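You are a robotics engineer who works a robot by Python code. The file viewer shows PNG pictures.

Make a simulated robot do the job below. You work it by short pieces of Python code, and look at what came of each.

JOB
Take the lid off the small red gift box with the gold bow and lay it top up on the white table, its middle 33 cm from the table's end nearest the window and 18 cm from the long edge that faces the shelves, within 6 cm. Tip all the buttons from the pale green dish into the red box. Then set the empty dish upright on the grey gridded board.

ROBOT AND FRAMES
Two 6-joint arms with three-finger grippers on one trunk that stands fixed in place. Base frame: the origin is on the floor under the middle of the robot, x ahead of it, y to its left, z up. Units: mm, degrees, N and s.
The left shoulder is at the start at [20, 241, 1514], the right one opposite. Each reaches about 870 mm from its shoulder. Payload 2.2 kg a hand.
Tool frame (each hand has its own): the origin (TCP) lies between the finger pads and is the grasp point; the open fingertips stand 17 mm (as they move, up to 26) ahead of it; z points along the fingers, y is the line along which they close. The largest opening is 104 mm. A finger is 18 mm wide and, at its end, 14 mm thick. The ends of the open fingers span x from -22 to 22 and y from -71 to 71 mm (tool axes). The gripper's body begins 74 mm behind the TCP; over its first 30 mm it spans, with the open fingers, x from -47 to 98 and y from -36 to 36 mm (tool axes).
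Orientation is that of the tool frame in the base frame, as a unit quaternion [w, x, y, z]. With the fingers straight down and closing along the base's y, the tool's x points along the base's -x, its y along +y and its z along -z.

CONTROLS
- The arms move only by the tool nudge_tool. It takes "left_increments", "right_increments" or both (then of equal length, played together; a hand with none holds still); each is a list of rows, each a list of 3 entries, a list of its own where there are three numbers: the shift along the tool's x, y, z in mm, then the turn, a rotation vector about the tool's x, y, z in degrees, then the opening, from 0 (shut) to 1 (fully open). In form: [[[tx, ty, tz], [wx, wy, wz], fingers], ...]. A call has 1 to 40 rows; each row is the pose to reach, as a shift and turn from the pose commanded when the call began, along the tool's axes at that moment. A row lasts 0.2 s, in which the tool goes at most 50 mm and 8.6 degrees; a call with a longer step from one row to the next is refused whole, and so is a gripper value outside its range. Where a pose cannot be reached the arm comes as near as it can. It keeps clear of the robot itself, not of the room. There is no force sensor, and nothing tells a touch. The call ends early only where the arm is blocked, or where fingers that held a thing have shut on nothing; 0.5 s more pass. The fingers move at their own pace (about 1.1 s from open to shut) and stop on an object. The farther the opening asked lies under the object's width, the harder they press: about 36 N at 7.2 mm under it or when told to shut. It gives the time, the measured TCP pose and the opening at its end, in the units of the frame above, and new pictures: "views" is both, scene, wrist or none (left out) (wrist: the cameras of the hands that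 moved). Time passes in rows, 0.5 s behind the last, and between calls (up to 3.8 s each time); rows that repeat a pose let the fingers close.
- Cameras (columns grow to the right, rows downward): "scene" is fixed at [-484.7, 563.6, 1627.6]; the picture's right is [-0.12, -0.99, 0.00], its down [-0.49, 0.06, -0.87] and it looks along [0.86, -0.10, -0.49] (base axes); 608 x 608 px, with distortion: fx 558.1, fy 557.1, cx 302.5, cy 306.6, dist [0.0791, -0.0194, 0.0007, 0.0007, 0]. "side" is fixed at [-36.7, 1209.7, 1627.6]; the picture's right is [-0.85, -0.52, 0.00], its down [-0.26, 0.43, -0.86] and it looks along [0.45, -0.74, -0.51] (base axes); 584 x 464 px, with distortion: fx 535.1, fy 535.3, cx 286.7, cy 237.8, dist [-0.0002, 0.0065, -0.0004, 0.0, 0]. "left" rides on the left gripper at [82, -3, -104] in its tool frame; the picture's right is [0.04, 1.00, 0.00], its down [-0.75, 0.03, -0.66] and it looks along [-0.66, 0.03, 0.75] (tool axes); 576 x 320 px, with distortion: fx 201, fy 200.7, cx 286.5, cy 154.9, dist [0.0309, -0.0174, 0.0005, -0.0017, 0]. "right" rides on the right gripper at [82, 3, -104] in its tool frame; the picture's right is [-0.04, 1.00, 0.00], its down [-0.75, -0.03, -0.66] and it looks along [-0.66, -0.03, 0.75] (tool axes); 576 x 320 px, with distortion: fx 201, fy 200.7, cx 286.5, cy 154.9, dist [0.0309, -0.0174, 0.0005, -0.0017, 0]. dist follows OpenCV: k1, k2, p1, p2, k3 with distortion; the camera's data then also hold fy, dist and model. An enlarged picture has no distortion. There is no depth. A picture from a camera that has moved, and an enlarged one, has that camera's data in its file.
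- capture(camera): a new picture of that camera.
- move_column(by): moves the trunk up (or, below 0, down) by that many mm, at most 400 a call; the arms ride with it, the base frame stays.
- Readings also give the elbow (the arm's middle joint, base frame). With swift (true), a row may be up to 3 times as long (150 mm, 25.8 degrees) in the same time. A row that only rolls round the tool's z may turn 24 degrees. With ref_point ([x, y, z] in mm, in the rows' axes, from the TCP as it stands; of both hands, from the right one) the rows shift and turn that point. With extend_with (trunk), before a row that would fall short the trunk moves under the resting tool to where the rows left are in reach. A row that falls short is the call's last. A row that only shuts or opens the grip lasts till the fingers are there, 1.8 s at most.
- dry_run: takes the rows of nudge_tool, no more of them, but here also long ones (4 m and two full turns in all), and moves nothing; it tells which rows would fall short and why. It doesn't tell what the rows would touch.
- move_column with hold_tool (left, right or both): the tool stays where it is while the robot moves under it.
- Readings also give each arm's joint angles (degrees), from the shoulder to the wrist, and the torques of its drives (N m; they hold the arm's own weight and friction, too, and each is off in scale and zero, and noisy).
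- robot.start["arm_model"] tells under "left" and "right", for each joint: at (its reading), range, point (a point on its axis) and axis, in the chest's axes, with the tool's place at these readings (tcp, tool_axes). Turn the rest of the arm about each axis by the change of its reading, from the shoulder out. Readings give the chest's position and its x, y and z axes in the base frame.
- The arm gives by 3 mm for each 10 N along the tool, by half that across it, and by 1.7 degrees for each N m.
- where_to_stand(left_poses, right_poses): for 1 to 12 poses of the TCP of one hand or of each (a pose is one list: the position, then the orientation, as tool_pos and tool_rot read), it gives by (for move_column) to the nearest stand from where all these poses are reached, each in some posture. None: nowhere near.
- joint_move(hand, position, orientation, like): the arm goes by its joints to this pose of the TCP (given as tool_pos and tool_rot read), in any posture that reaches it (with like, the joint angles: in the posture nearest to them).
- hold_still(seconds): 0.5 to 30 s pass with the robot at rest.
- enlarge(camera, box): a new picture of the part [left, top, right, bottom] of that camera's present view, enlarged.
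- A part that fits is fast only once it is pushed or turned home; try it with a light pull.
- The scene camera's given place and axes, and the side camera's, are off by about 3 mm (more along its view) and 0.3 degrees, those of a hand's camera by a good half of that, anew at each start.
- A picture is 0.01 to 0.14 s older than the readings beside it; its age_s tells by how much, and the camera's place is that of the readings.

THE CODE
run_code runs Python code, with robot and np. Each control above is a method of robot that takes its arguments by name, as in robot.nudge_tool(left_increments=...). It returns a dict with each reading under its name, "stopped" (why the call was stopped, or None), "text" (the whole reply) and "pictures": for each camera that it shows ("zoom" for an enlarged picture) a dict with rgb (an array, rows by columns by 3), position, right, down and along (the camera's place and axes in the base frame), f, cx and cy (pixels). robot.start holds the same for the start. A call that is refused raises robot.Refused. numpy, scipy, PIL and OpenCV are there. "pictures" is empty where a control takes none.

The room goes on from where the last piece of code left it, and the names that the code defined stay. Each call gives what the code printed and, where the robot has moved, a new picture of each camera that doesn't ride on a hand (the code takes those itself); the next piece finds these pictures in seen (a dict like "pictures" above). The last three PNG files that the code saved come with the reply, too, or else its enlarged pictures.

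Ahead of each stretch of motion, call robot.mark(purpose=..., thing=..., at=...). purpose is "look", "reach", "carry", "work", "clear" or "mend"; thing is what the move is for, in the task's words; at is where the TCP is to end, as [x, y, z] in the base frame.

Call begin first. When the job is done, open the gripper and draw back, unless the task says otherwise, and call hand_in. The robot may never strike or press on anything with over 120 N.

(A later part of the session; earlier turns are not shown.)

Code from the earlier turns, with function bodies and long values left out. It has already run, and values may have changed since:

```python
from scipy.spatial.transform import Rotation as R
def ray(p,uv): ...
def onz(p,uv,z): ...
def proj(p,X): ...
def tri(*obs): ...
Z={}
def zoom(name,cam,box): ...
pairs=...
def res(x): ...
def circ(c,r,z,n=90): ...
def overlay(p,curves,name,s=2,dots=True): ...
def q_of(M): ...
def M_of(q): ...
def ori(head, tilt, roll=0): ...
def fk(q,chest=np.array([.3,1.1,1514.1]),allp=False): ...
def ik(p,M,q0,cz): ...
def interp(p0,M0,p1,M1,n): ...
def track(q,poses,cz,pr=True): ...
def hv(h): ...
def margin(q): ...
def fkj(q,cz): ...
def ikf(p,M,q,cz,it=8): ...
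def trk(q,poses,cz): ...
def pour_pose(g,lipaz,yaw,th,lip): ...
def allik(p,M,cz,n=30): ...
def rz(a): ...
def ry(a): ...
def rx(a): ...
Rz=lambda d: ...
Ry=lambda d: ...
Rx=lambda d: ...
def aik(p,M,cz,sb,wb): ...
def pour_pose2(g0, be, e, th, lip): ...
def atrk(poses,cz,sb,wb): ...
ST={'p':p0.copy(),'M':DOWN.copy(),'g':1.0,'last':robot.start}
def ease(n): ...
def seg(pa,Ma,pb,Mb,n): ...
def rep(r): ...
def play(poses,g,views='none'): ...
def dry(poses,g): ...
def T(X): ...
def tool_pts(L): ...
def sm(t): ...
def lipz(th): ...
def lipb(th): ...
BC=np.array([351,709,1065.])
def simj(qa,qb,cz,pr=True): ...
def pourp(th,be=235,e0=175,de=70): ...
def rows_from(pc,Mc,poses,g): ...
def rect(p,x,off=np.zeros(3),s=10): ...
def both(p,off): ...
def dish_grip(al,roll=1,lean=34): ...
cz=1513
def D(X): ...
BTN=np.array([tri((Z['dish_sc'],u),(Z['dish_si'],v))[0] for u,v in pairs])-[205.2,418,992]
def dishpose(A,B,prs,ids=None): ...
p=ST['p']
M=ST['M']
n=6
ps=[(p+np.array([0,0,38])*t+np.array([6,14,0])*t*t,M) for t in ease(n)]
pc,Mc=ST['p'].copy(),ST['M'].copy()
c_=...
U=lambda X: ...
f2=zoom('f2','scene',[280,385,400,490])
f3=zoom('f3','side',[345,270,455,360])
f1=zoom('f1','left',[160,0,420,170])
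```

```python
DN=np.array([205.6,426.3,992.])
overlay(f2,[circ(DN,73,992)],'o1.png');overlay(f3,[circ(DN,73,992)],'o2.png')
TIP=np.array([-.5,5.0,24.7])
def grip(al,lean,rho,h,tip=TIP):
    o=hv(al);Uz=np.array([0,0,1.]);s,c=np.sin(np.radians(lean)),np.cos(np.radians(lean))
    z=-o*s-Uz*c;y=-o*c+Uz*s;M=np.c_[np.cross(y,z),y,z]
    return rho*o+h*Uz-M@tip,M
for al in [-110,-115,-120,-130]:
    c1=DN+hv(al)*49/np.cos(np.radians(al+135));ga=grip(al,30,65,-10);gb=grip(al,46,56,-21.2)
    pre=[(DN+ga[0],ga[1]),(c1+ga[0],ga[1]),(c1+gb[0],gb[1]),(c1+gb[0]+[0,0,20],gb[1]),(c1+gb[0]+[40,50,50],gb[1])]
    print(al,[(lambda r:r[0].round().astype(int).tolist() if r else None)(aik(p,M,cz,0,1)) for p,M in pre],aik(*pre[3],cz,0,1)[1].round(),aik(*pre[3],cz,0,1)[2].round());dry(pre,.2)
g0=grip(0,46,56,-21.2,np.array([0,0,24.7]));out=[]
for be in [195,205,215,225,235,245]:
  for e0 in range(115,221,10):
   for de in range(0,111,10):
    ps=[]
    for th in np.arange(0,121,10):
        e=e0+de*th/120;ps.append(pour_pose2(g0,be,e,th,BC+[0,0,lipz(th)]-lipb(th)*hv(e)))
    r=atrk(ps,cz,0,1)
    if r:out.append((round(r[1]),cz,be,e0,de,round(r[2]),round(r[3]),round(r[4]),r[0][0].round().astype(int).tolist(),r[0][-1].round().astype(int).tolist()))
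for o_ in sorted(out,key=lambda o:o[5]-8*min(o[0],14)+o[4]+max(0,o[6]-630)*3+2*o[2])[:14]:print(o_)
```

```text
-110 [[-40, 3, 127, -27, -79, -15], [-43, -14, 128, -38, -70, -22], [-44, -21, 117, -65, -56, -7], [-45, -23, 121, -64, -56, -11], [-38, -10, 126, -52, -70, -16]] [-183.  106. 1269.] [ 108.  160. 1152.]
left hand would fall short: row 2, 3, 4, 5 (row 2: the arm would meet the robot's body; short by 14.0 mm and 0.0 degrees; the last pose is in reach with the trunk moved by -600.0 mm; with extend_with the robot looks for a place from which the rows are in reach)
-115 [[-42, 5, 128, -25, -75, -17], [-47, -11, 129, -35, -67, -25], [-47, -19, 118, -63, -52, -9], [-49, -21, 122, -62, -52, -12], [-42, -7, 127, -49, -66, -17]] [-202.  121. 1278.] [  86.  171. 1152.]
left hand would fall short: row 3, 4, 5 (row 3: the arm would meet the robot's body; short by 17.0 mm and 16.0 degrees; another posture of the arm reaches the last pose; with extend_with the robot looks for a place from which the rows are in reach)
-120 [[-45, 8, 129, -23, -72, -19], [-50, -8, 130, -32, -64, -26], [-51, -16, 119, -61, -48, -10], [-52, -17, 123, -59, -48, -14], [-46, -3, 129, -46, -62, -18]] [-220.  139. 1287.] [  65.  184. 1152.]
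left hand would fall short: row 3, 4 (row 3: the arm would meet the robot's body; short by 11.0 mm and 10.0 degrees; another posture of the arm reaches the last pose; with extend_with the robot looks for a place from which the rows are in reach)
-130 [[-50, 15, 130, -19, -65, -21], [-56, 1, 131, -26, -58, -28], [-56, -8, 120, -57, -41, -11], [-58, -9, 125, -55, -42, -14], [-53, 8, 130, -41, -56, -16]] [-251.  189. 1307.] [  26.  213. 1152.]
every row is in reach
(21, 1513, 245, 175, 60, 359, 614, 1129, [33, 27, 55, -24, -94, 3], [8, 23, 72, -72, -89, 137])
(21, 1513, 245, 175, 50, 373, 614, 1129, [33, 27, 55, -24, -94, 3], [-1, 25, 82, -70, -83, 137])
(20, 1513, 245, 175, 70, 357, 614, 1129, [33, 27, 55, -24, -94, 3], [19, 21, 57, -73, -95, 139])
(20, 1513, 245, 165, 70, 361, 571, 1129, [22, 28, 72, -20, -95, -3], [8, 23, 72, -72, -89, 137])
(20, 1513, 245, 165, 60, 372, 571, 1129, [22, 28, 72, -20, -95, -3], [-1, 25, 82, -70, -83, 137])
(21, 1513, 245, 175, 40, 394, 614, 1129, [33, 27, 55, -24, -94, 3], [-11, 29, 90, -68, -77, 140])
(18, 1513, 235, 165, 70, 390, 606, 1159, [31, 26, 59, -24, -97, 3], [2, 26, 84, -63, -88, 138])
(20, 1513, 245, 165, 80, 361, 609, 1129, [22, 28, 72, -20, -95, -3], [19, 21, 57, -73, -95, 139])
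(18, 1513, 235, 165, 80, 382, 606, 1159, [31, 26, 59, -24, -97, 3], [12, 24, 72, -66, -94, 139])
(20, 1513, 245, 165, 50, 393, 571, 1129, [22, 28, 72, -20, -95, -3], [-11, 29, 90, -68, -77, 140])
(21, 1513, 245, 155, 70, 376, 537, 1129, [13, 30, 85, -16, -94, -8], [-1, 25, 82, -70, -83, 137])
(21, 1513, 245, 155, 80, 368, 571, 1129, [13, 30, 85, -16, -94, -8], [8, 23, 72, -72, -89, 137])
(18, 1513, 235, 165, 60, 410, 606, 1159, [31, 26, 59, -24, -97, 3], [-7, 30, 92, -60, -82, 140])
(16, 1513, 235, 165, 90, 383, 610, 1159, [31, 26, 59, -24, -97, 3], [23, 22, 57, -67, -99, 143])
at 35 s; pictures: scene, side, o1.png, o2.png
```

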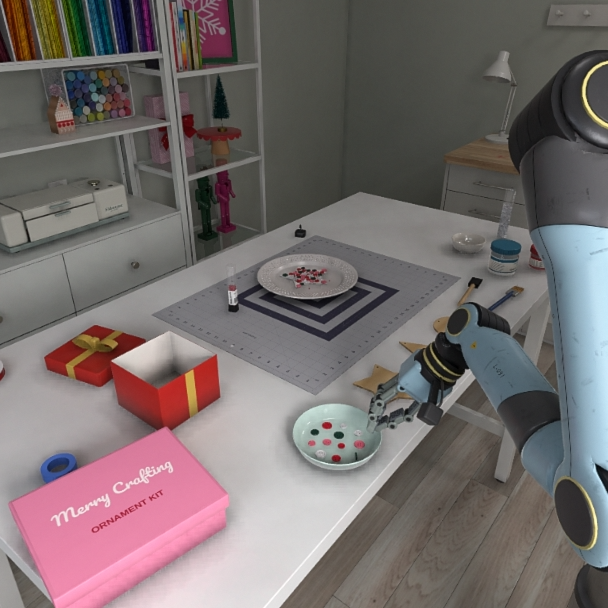

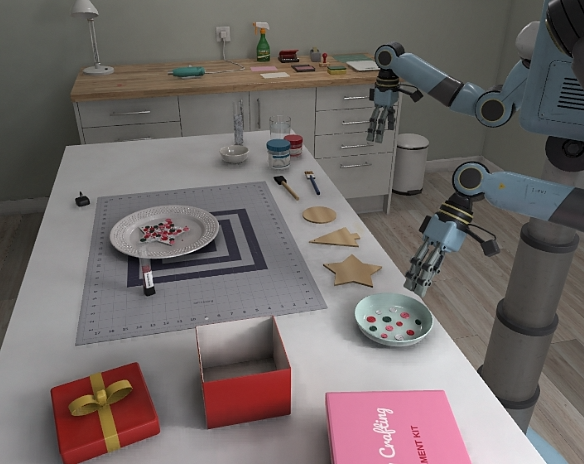

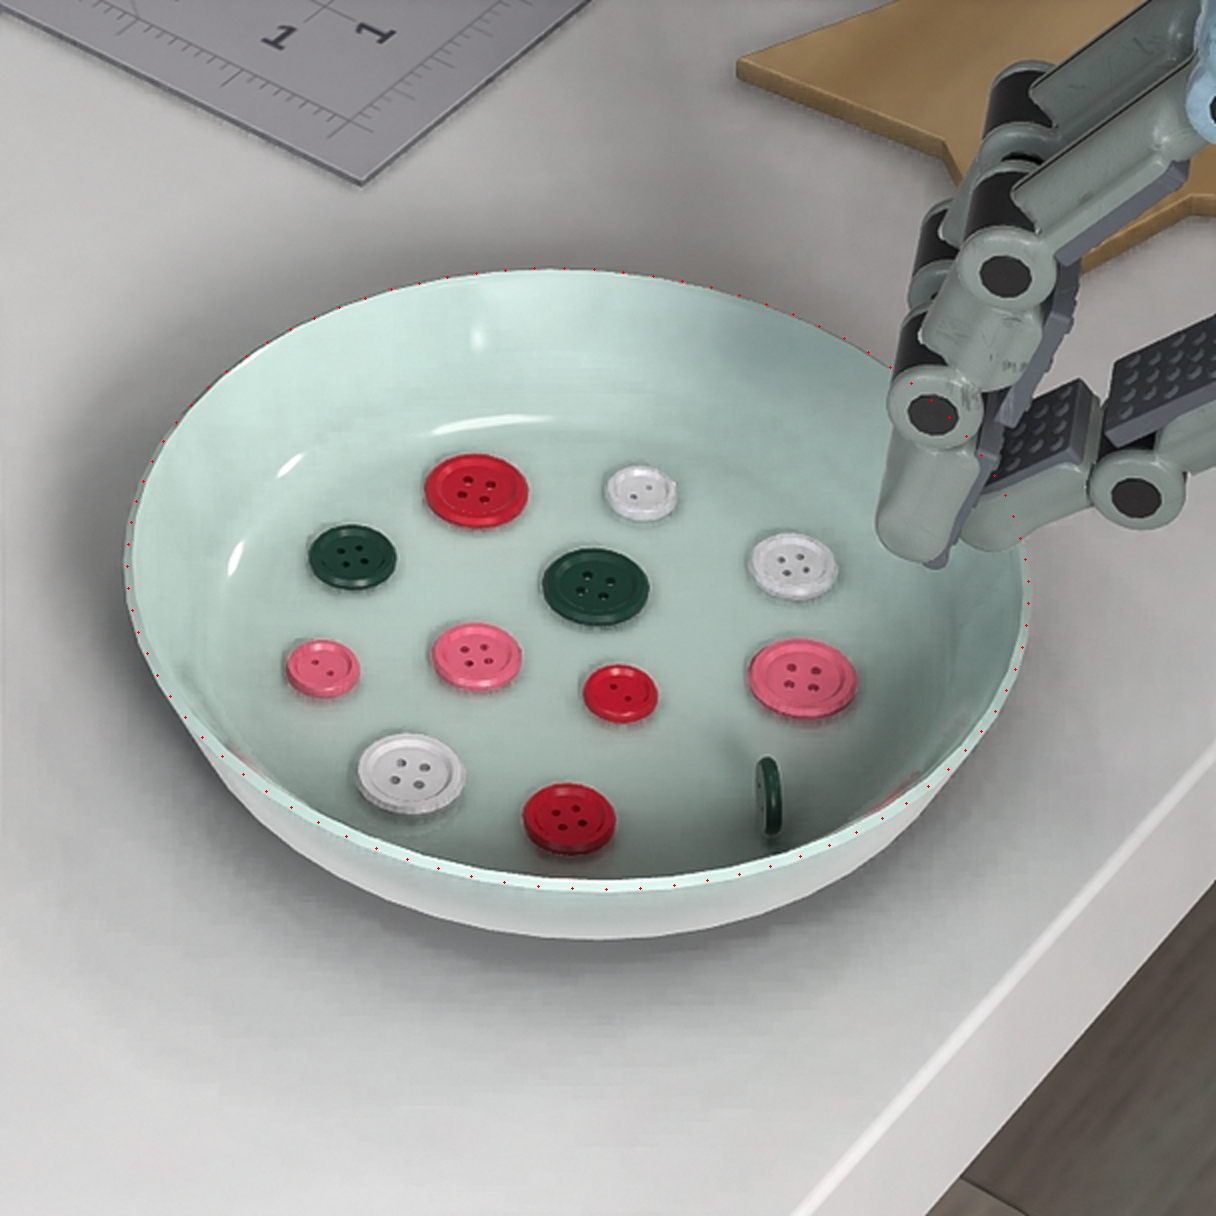

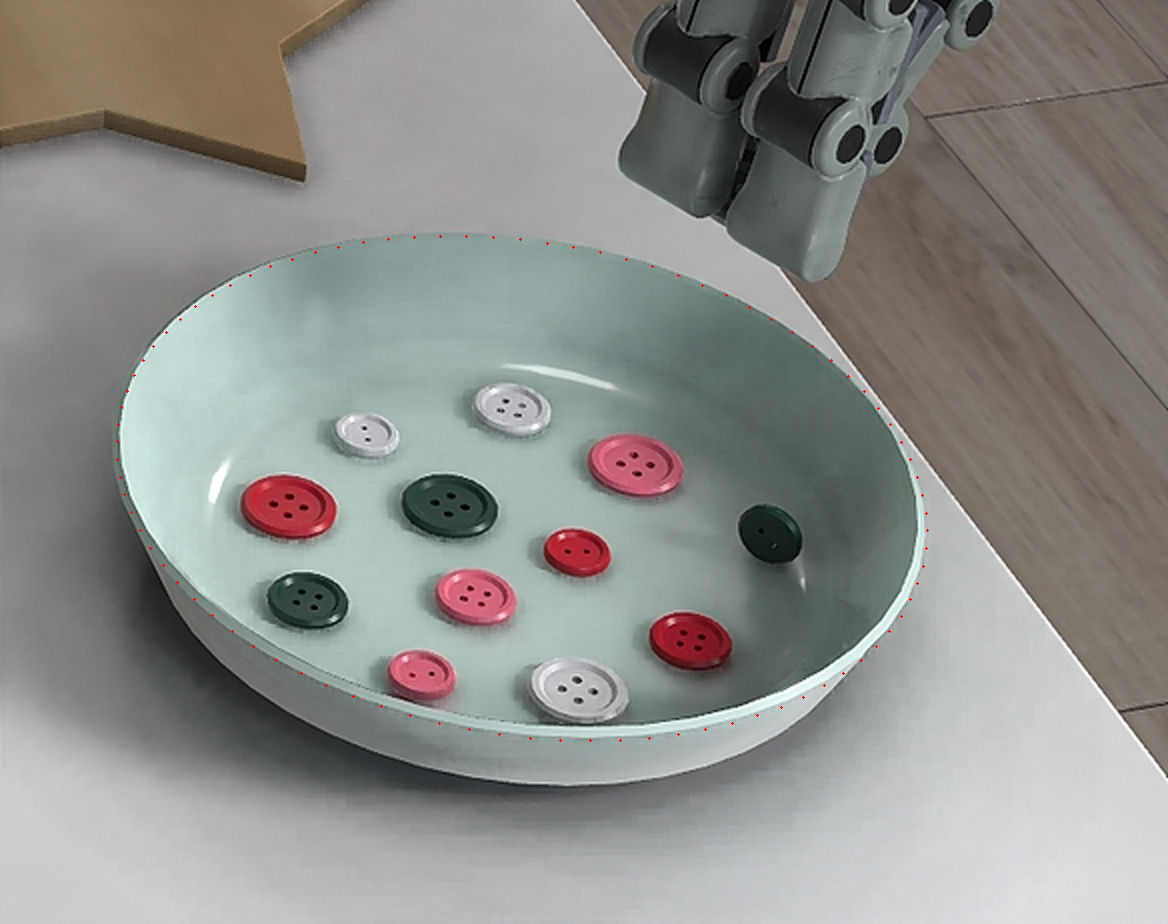

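```python
AL=-135;o=hv(AL);DN=np.array([206,426.1,992.])
wall=o*np.sin(np.radians(25))+np.array([0,0,np.cos(np.radians(25))])
ga=grip(AL,29,65.3,-10.2)
tip0=ST['p']+ST['M']@TIP;tip1=DN+ga[0]+ga[1]@TIP
rv=R.from_matrix(ga[1]@ST['M'].T).as_rotvec();d=tip0-tip1;da=d[2]/wall[2]*wall;dl=d-da;print(da,dl)
n=11;ps=[];gs=[]
for i in range(1,n+1):
    t=i/n;M=R.from_rotvec(rv*sm(t/.55)).as_matrix()@ST['M']
    tip=tip1+da*(1-sm((t-.25)/.75))+dl*(1-sm(t/.55));ps.append((tip-M@TIP,M));gs.append(.19 if t<.7 else .135)
if dry(ps,gs):
    robot.mark(purpose='mend',thing='pale green dish',at=ps[-1][0].round().tolist())
    r=play(ps,gs)
    f1=zoom('f1','left',[215,60,385,180]);f2=zoom('f2','scene',[320,400,420,500]);f3=zoom('f3','side',[375,275,465,355])
```

```text
[-12.63088656 -12.63088656  38.30683619] [42.33792403  2.12657194  0.        ]
every row is in reach
t 37.4 stopped None pos [148.3 369.  999.8] err [ 0.4  0.3 -1.2] [ 0.22  0.02 -0.03] w 13.8 q [-52.5, 19.2, 0.0, 129.5, -15.8, -62.2, -22.5] tq [-4.14, 1.79, -0.47, 9.79, -0.3, 0.28, 0.02] chest [0.4, -0.2, 1513.5]
f1 (320, 576, 3) {'position': array([  54.6,  387.3, 1088.9]), 'right': array([0.5908, 0.6451, 0.4846]), 'down': array([ 0.3286, -0.7409,  0.5857]), 'along': array([ 0.7368, -0.1868, -0.6498]), 'f': 537.5, 'cx': 251.7, 'cy': 252.6, 'age_s': 0.029}
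f2 (608, 608, 3) {'position': array([-484.7,  563.6, 1627.6]), 'right': array([-0.1158, -0.9933,  0.    ]), 'down': array([-0.4897,  0.0571, -0.87  ]), 'along': array([ 0.8641, -0.1007, -0.4931]), 'f': 3410.8, 'cx': -105.8, 'cy': -566.4, 'age_s': 0.018}
f3 (462, 584, 3) {'position': array([ -36.7, 1209.7, 1627.6]), 'right': array([-0.8538, -0.5206,  0.    ]), 'down': array([-0.2629,  0.4312, -0.8631]), 'along': array([ 0.4493, -0.7369, -0.505 ]), 'f': 3088.9, 'cx': -477.6, 'cy': -214.6, 'age_s': 0.032}
at 37 s; pictures: scene, side, f1.png, f2.png, f3.png
```

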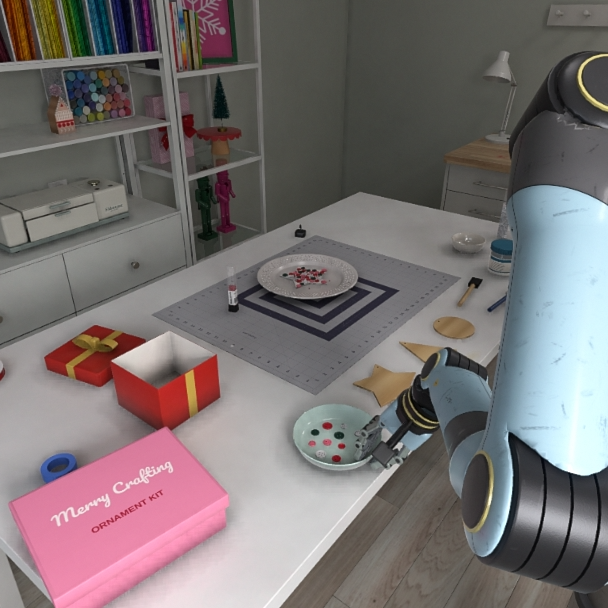

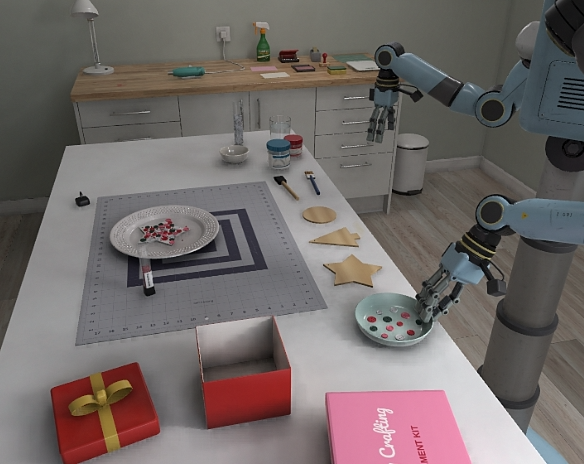

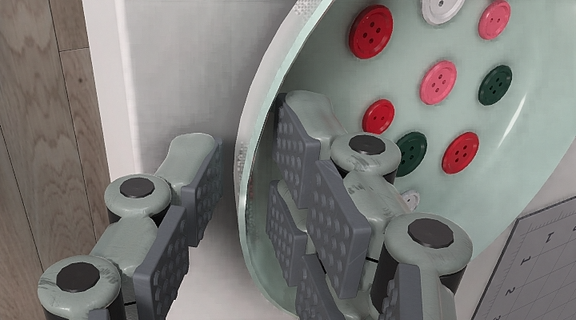

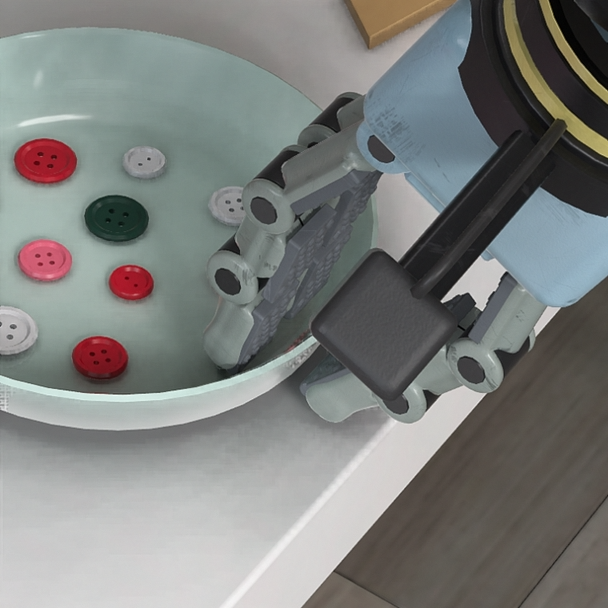

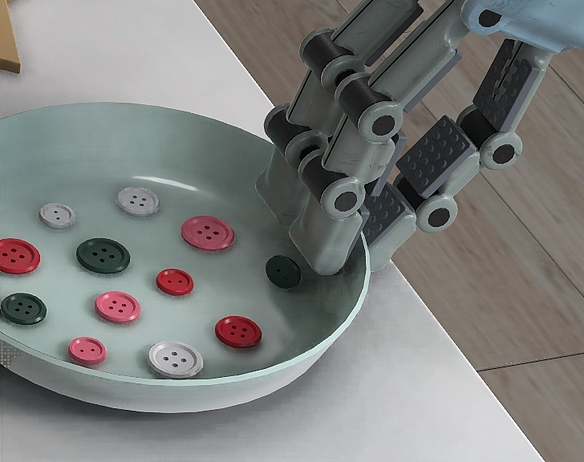

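```python
def upd():
    global pc,Mc
    pc=np.array(ST['last']['left_tool_pos']);Mc=M_of(ST['last']['left_tool_rot'])
upd()
for nm,obs in [('f joint',[(f2,(229,281)),(f3,(346,201))]),('t joint',[(f2,(398,404)),(f3,(439,217))]),('f joint2',[(f2,(263,210)),(f3,(384,125))]),('t joint2',[(f2,(471,370)),(f3,(504,154))])]:
    X,e=tri(*obs);print(nm,X,e,T(X))
n=13;ps=[]
for i in range(1,n+1):
    s=53*sm(i/n);k=sm((s-31)/22)
    gg=grip(AL,29+6*k,65.3-3*k,-10.2+.8*min(1,s/5)*(1-k)-5.5*k);ps.append((DN+o*s+gg[0],gg[1]))
if dry(ps,.135):
    robot.mark(purpose='mend',thing='pale green dish (slide to the edge for a deeper grip)',at=ps[-1][0].round().tolist())
    r=play(ps,.135)
    f1=zoom('f1','left',[215,60,385,180]);f2=zoom('f2','scene',[310,410,450,530]);f3=zoom('f3','side',[375,270,495,360])
```

```text
f joint [ 146.5  404.6 1015.7] [0.4, 0.4] [26.5 28.6 -2.2]
t joint [124.9 364.3 990.6] [0.7, 0.7] [ 13.2 -21.9  -1.6]
f joint2 [ 140.2  398.8 1044.5] [0.3, 0.3] [ 26.9  35.1 -31.5]
t joint2 [ 111.   351.3 1013.9] [0.3, 0.3] [ 13.9 -27.1 -31.2]
every row is in reach
t 40.3 stopped None pos [110.9 333.  993. ] err [-0.3  1.  -0.7] [ 0.19  0.01 -0.23] w 13.8 q [-59.1, 1.7, 0.0, 127.7, -33.0, -48.0, -25.5] tq [-6.12, -0.69, -0.58, 10.05, -0.36, 0.5, -0.01] chest [0.4, -0.3, 1513.5]
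f1 (320, 576, 3) {'position': array([  10.1,  345.4, 1076.4]), 'right': array([0.5512, 0.6033, 0.5764]), 'down': array([ 0.2832, -0.7852,  0.5508]), 'along': array([ 0.7848, -0.1404, -0.6036]), 'f': 537.5, 'cx': 251.7, 'cy': 252.6, 'age_s': 0.02}
f2 (608, 608, 3) {'position': array([-484.7,  563.6, 1627.6]), 'right': array([-0.1158, -0.9933,  0.    ]), 'down': array([-0.4897,  0.0571, -0.87  ]), 'along': array([ 0.8641, -0.1007, -0.4931]), 'f': 2444.1, 'cx': -32.4, 'cy': -404.7, 'age_s': 0.042}
f3 (462, 584, 3) {'position': array([ -36.7, 1209.7, 1627.6]), 'right': array([-0.8538, -0.5206,  0.    ]), 'down': array([-0.2629,  0.4312, -0.8631]), 'along': array([ 0.4493, -0.7369, -0.505 ]), 'f': 2605.4, 'cx': -430.2, 'cy': -144.9, 'age_s': 0.024}
at 40 s; pictures: scene, side, f1.png, f2.png, f3.png
```

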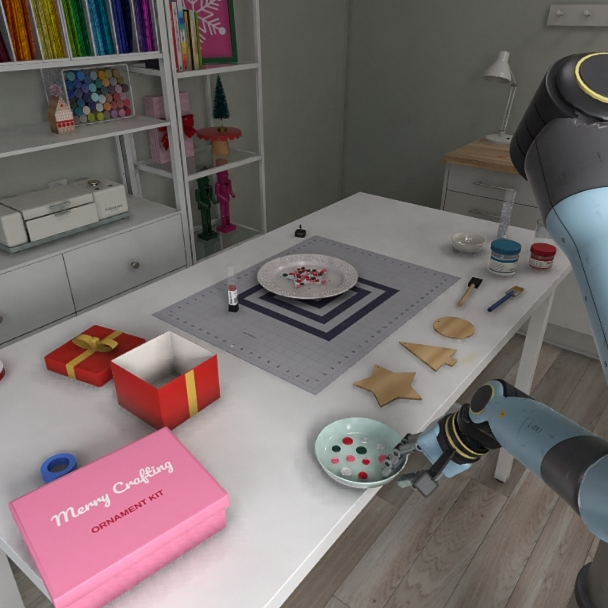

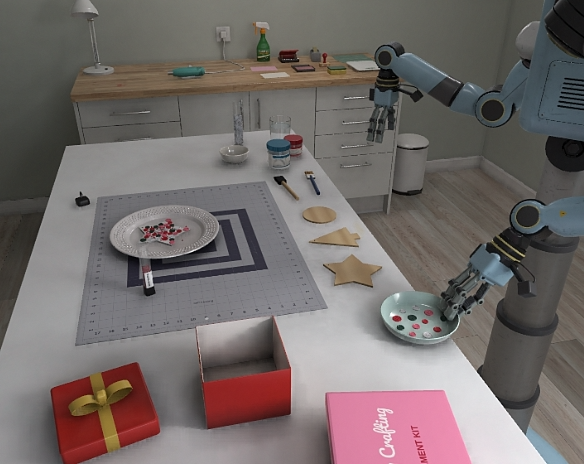

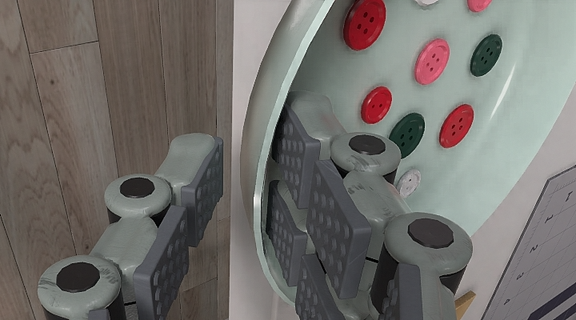

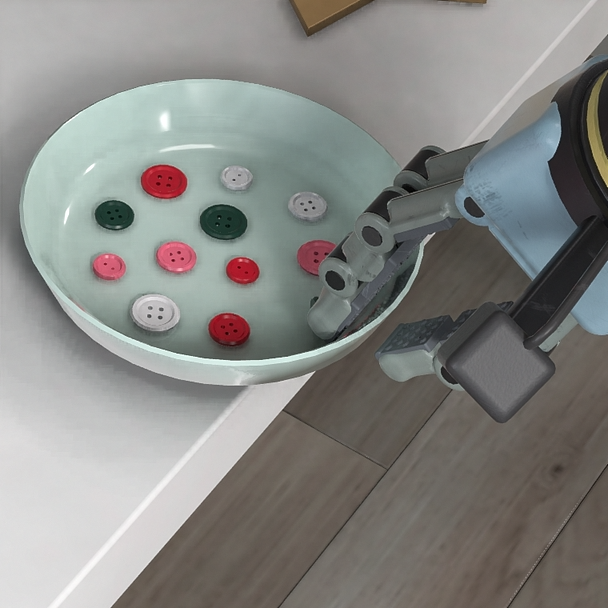

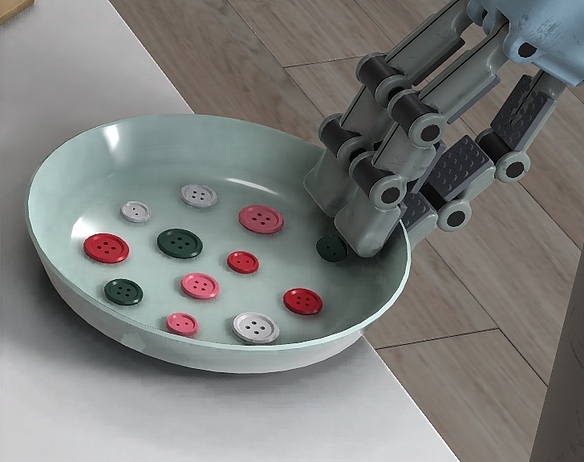

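```python
upd()
ids=[0,1,2,3,5,6,7,8,9,10,11]
prs=[((164,180),(106,247)),((236,177),(135,210)),((308,205),(199,194)),((318,257),(262,218)),((229,327),(303,300)),((156,311),(256,326)),((109,265),(182,322)),((114,213),(123,290)),((224,220),(179,241)),((177,255),(200,285)),((243,269),(242,261))]
c_,R_=dishpose(f2,f3,prs,ids);print(U(c_))
def D(X):d=X-c_;return np.round([d@o,d@np.cross([0,0,1],o),d[2],np.hypot(*d[:2])],1)
for nm,obs in [('f joint',[(f2,(336,281)),(f3,(389,196))]),('t joint',[(f2,(449,374)),(f3,(456,219))]),('f joint2',[(f2,(372,236)),(f3,(431,133))])]:
    X,e=tri(*obs);print(nm,X,e,T(X),D(X))
overlay(f2,[circ(c_,73,992)],'o1.png');overlay(f3,[circ(c_,73,992)],'o2.png')
zoom('f4','side',[425,290,475,335]);
```

```text
centre [166.  395.3 992. ] rotvec [-0.2  0.4  5.9] rms 1.57
396.9
f joint [ 109.3  367.2 1010.6] [0.3, 0.3] [25.5 28.9 -1.1] [ 60.  -20.2  18.6  63.3]
t joint [ 88.9 330.7 983.3] [0.3, 0.3] [ 13.8 -19.7  -2. ] [100.2  -8.9  -8.7 100.6]
f joint2 [ 100.2  359.4 1039.2] [0.2, 0.2] [ 26.4  35.5 -31.4] [ 72.  -21.2  47.2  75. ]
f4 (462, 584, 3) {'position': array([ -36.7, 1209.7, 1627.6]), 'right': array([-0.8538, -0.5206,  0.    ]), 'down': array([-0.2629,  0.4312, -0.8631]), 'along': array([ 0.4493, -0.7369, -0.505 ]), 'f': 5500.8, 'cx': -1387.0, 'cy': -537.0, 'age_s': 0.024}
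at 40 s; pictures: o1.png, o2.png, f4.png
```

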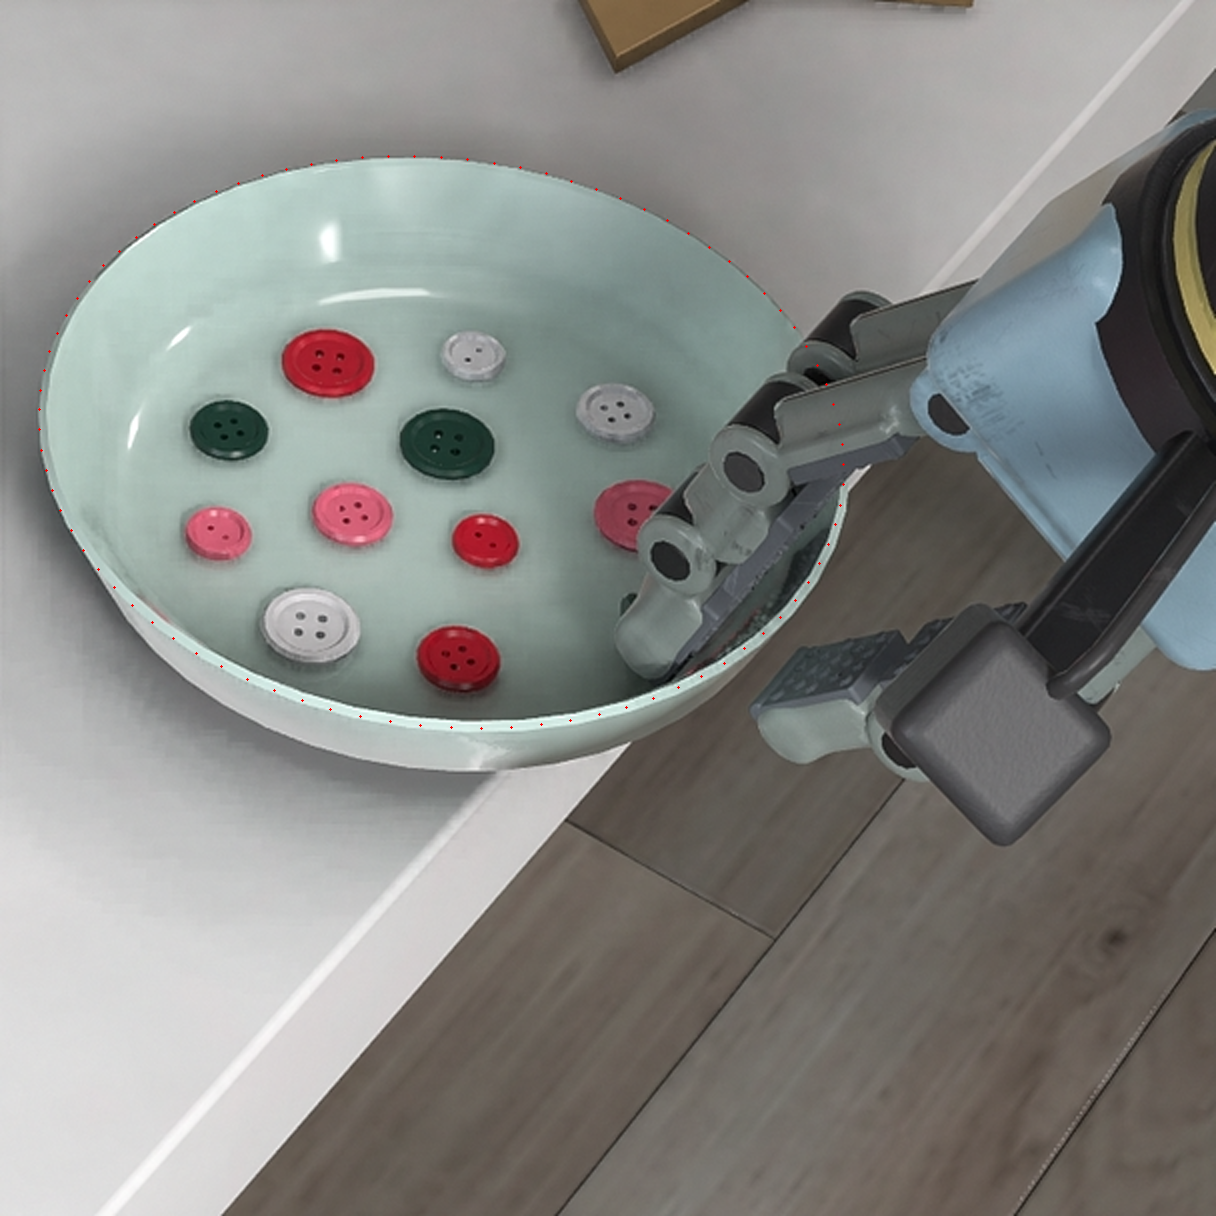

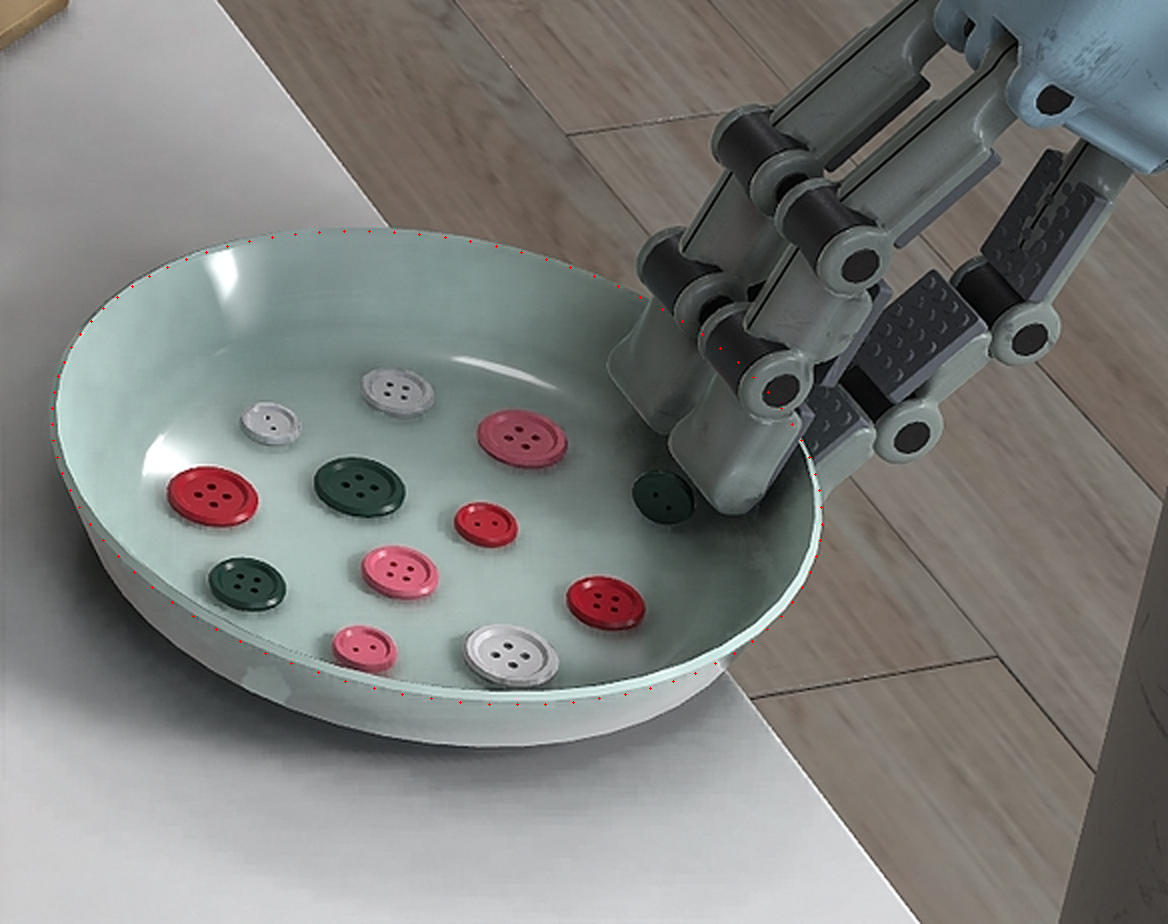

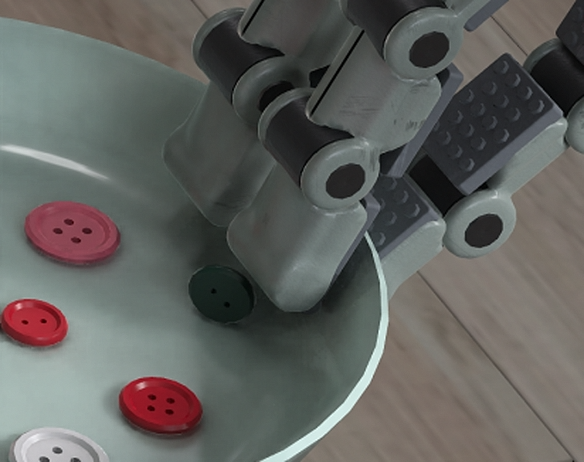

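```python
TIP=np.array([.5,4.5,23.2]);C1=np.array([166.2,394.9,992.]);AL=-132.5;o=hv(AL)
gb=grip(AL,46,56,-21.0)
tip0=ST['p']+ST['M']@TIP;tip1=C1+gb[0]+gb[1]@TIP;tipm=C1+61*o+[0,0,-19]
rv=R.from_matrix(gb[1]@ST['M'].T).as_rotvec();ps=[]
for t in ease(8):
    M=R.from_rotvec(rv*t).as_matrix()@ST['M'];tip=(1-t)**2*tip0+2*t*(1-t)*tipm+t*t*tip1;ps.append((tip-M@TIP,M))
if dry(ps+[(ps[-1][0]+[0,0,20],ps[-1][1])],.135):
    robot.mark(purpose='reach',thing='pale green dish',at=ps[-1][0].round().tolist())
    r=play(ps,.135)
    f1=zoom('f1','left',[215,60,385,180]);f2=zoom('f2','scene',[310,410,430,510]);f3=zoom('f3','side',[375,270,495,360])
```

```text
every row is in reach
t 42.2 stopped None pos [113.3 338.1 983.4] err [-0.3 -0.2 -1.2] [-0.01 -0.09 -0.23] w 13.8 q [-58.1, -3.9, 0.0, 120.1, -55.9, -39.1, -8.7] tq [-5.32, -0.73, -0.6, 9.88, -0.58, 0.48, 0.02] chest [0.3, -0.4, 1513.5]
f1 (320, 576, 3) {'position': array([   2.3,  336.7, 1052.4]), 'right': array([0.4433, 0.5388, 0.7164]), 'down': array([ 0.2486, -0.8418,  0.4793]), 'along': array([ 0.8613, -0.0344, -0.507 ]), 'f': 537.5, 'cx': 251.7, 'cy': 252.6, 'age_s': 0.048}
f2 (608, 608, 3) {'position': array([-484.7,  563.6, 1627.6]), 'right': array([-0.1158, -0.9933,  0.    ]), 'down': array([-0.4897,  0.0571, -0.87  ]), 'along': array([ 0.8641, -0.1007, -0.4931]), 'f': 2847.7, 'cx': -37.8, 'cy': -472.7, 'age_s': 0.037}
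f3 (462, 584, 3) {'position': array([ -36.7, 1209.7, 1627.6]), 'right': array([-0.8538, -0.5206,  0.    ]), 'down': array([-0.2629,  0.4312, -0.8631]), 'along': array([ 0.4493, -0.7369, -0.505 ]), 'f': 2605.4, 'cx': -430.2, 'cy': -144.9, 'age_s': 0.018}
at 42 s; pictures: scene, side, f1.png, f2.png, f3.png
```

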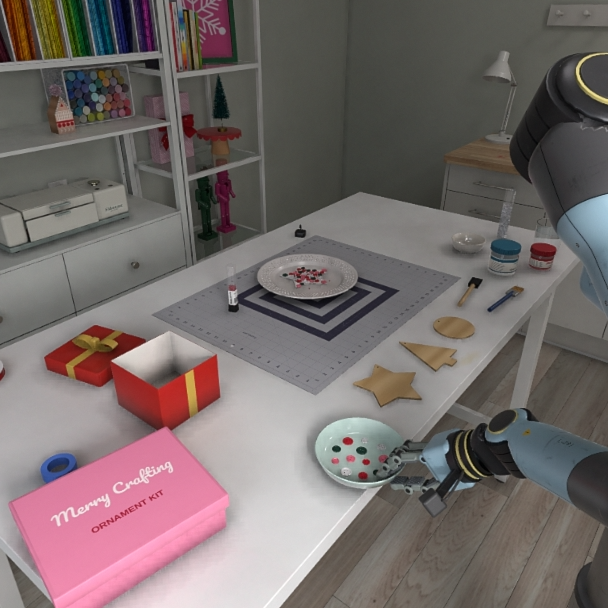

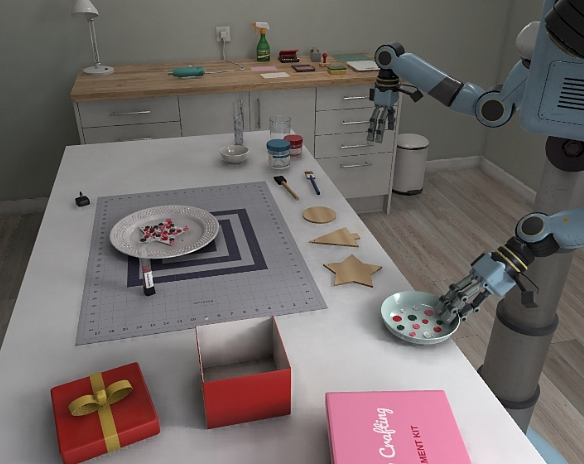

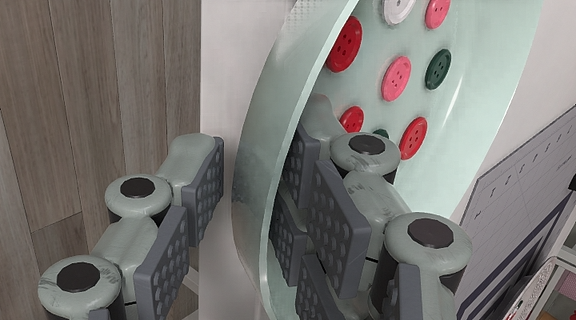

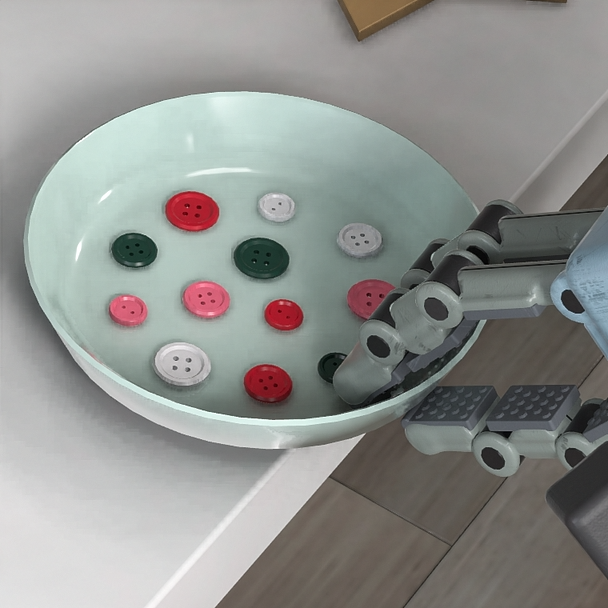

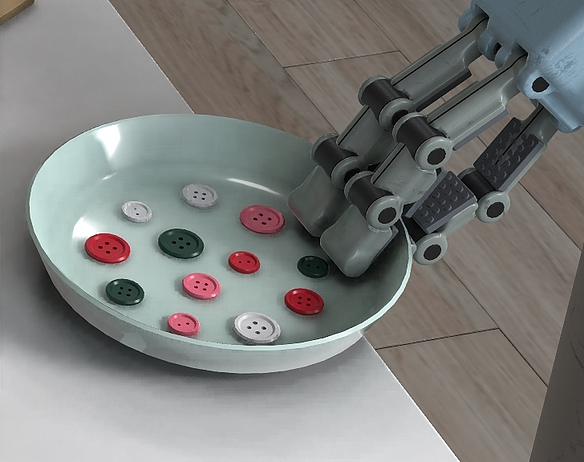

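```python
upd()
prs=[((192,210),(107,247)),((276,206),(137,210)),((360,238),(200,194)),((371,298),(263,218)),((268,382),(304,300)),((182,363),(257,326)),((128,309),(183,323)),((134,248),(125,291)),((261,257),(181,241)),((206,298),(201,285)),((284,313),(244,261))]
c_,R_=dishpose(f2,f3,prs,ids)
for nm,obs in [('f joint',[(f2,(378,346)),(f3,(387,215))]),('t joint',[(f2,(492,458)),(f3,(432,252))]),('f joint2',[(f2,(435,308)),(f3,(436,157))]),('t joint2',[(f2,(576,458)),(f3,(495,210))]),('green',[(f2,(335,366)),(f3,(313,266))]),('pink',[(f2,(371,298)),(f3,(263,218))])]:
    X,e=tri(*obs);print(nm,X,e,T(X),D(X))
```

```text
centre [165.5 395.3 992. ] rotvec [-0.5  0.3  5.9] rms 1.57
f joint [ 107.9  371.1 1004.5] [0.4, 0.4] [26.3 29.5  0.1] [ 56.7 -26.1  12.5  62.5]
t joint [ 94.1 337.2 968.8] [0.4, 0.4] [ 13.5 -20.    0.3] [ 91.1 -13.4 -23.2  92. ]
f joint2 [  96.8  359.1 1029.1] [0.1, 0.1] [ 26.3  35.9 -28.7] [ 73.1 -26.2  37.1  77.6]
t joint2 [ 77.1 318.6 984.6] [0.1, 0.1] [ 13.4 -26.1 -28.8] [116.2 -13.4  -7.4 117. ]
green [130.5 376.8 973.9] [0.4, 0.4] [13.6 21.  35.5] [ 37.3 -13.3 -18.1  39.6]
pink [156.6 359.1 974.8] [0.5, 0.5] [-17.5  24.9  38.2] [ 32.7  17.9 -17.2  37.3]
at 42 s; pictures: none, as the robot has not moved
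```

```python
p=ST['p'];M=ST['M']
r=play([(p+[0,0,1.5],M)]*2,[0,0])
f1=zoom('f1','left',[215,60,385,180]);f2=zoom('f2','scene',[310,410,430,510]);f3=zoom('f3','side',[375,270,495,360]);G1=f1
```

```text
t 43.3 stopped None pos [115.4 338.4 984.5] err [ 1.8  0.1 -1.6] [-0.21  0.1  -0.18] w 5.9 q [-58.2, -3.8, 0.0, 120.4, -55.3, -39.4, -9.2] tq [-5.29, -0.66, -0.45, 11.12, -0.71, 0.5, 0.03] chest [0.3, -0.4, 1513.5]
f1 (320, 576, 3) {'position': array([   2. ,  336.7, 1054.4]), 'right': array([0.4444, 0.54  , 0.7148]), 'down': array([ 0.2484, -0.8409,  0.4808]), 'along': array([ 0.8607, -0.036 , -0.5079]), 'f': 537.5, 'cx': 251.7, 'cy': 252.6, 'age_s': 0.044}
f2 (608, 608, 3) {'position': array([-484.7,  563.6, 1627.6]), 'right': array([-0.1158, -0.9933,  0.    ]), 'down': array([-0.4897,  0.0571, -0.87  ]), 'along': array([ 0.8641, -0.1007, -0.4931]), 'f': 2847.7, 'cx': -37.8, 'cy': -472.7, 'age_s': 0.033}
f3 (462, 584, 3) {'position': array([ -36.7, 1209.7, 1627.6]), 'right': array([-0.8538, -0.5206,  0.    ]), 'down': array([-0.2629,  0.4312, -0.8631]), 'along': array([ 0.4493, -0.7369, -0.505 ]), 'f': 2605.4, 'cx': -430.2, 'cy': -144.9, 'age_s': 0.048}
at 43 s; pictures: scene, side, f1.png, f2.png, f3.png
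```

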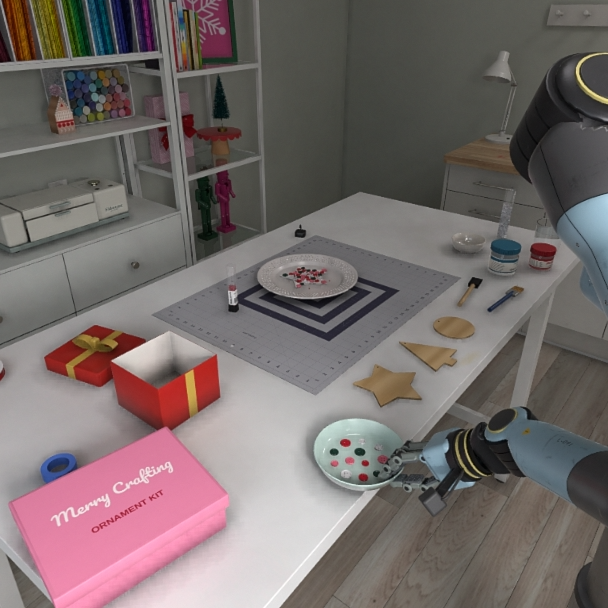

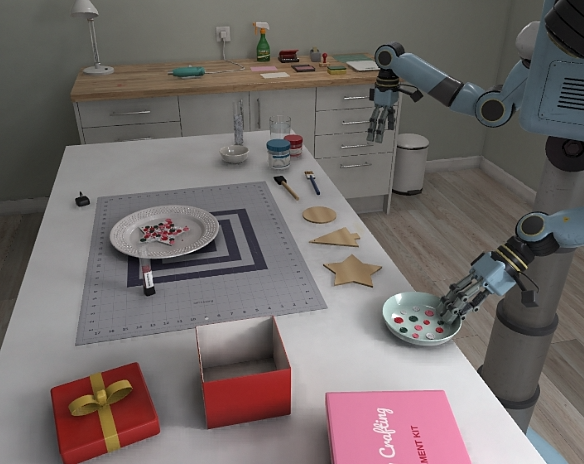

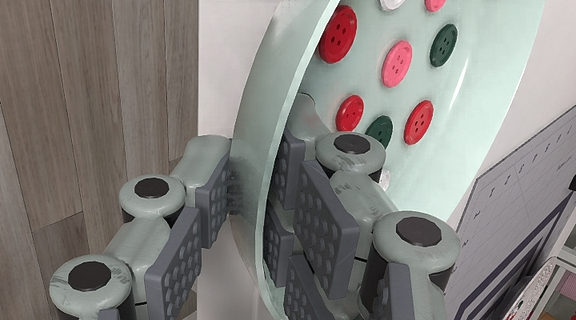

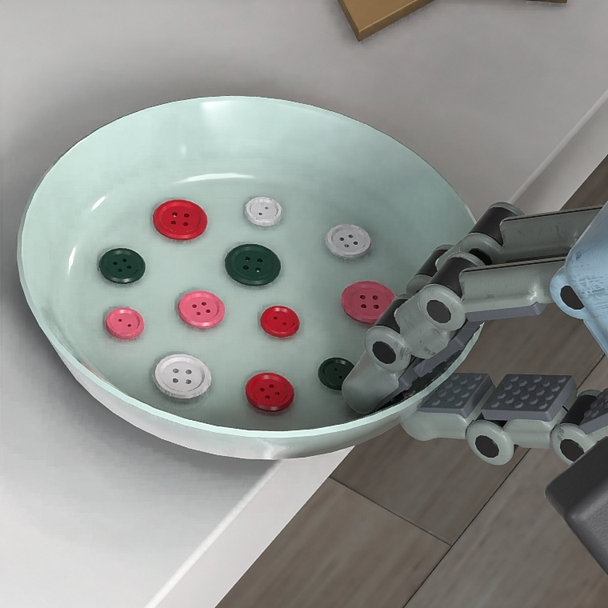

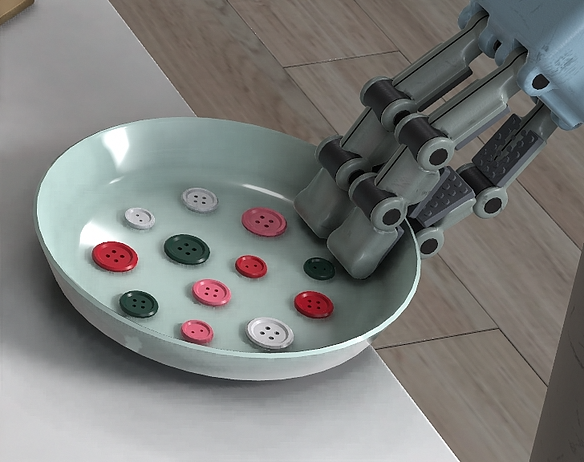

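```python
upd()
prs=[((180,218),(115,255)),((264,210),(140,216)),((348,239),(200,198)),((368,300),(265,221)),((270,391),(315,304)),((183,374),(270,332)),((125,322),(197,331)),((122,264),(139,303)),((253,263),(187,247)),((201,308),(212,291)),((280,320),(251,266))]
c_,R_=dishpose(f2,f3,prs,ids);print('dish in tool',T(c_),Mc.T@R_[:,2])
p=ST['p'];M=ST['M'];n=10
ps=[(p+np.array([0,0,24])*sm(i/n/.55)+45*hv(50)*sm((i/n-.3)/.7),M) for i in range(1,n+1)]
if dry(ps,0):
    robot.mark(purpose='carry',thing='pale green dish with the buttons',at=ps[-1][0].round().tolist())
    r=play(ps,0)
    f1=zoom('f1','left',[215,60,385,180]);f2=zoom('f2','scene',[280,380,400,480]);f3=zoom('f3','side',[345,260,465,350]);G2=f1
```

```text
centre [161.2 397.9 992.8] rotvec [-0.5 -0.8  9.8] rms 1.53
dish in tool [ 6.7 58.1 47.8] [ 0.01482933  0.71415782 -0.69982762]
every row is in reach
t 45.7 stopped None pos [ 143.5  372.9 1010.9] err [0.9 0.1 0.8] [ 0.08  0.15 -0.25] w 5.9 q [-56.0, 5.8, 0.0, 125.6, -45.1, -48.3, -12.5] tq [-4.44, 0.63, -0.5, 11.3, -0.88, 0.67, 0.06] chest [0.4, -0.4, 1513.5]
f1 (320, 576, 3) {'position': array([  31.1,  368.7, 1079.8]), 'right': array([0.4443, 0.5355, 0.7183]), 'down': array([ 0.249 , -0.8439,  0.4752]), 'along': array([ 0.8605, -0.0322, -0.5084]), 'f': 537.5, 'cx': 251.7, 'cy': 252.6, 'age_s': 0.037}
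f2 (608, 608, 3) {'position': array([-484.7,  563.6, 1627.6]), 'right': array([-0.1158, -0.9933,  0.    ]), 'down': array([-0.4897,  0.0571, -0.87  ]), 'along': array([ 0.8641, -0.1007, -0.4931]), 'f': 2838.2, 'cx': 114.1, 'cy': -320.4, 'age_s': 0.026}
f3 (462, 584, 3) {'position': array([ -36.7, 1209.7, 1627.6]), 'right': array([-0.8538, -0.5206,  0.    ]), 'down': array([-0.2629,  0.4312, -0.8631]), 'along': array([ 0.4493, -0.7369, -0.505 ]), 'f': 2603.5, 'cx': -283.7, 'cy': -95.9, 'age_s': 0.041}
at 46 s; pictures: scene, side, f1.png, f2.png, f3.png
```

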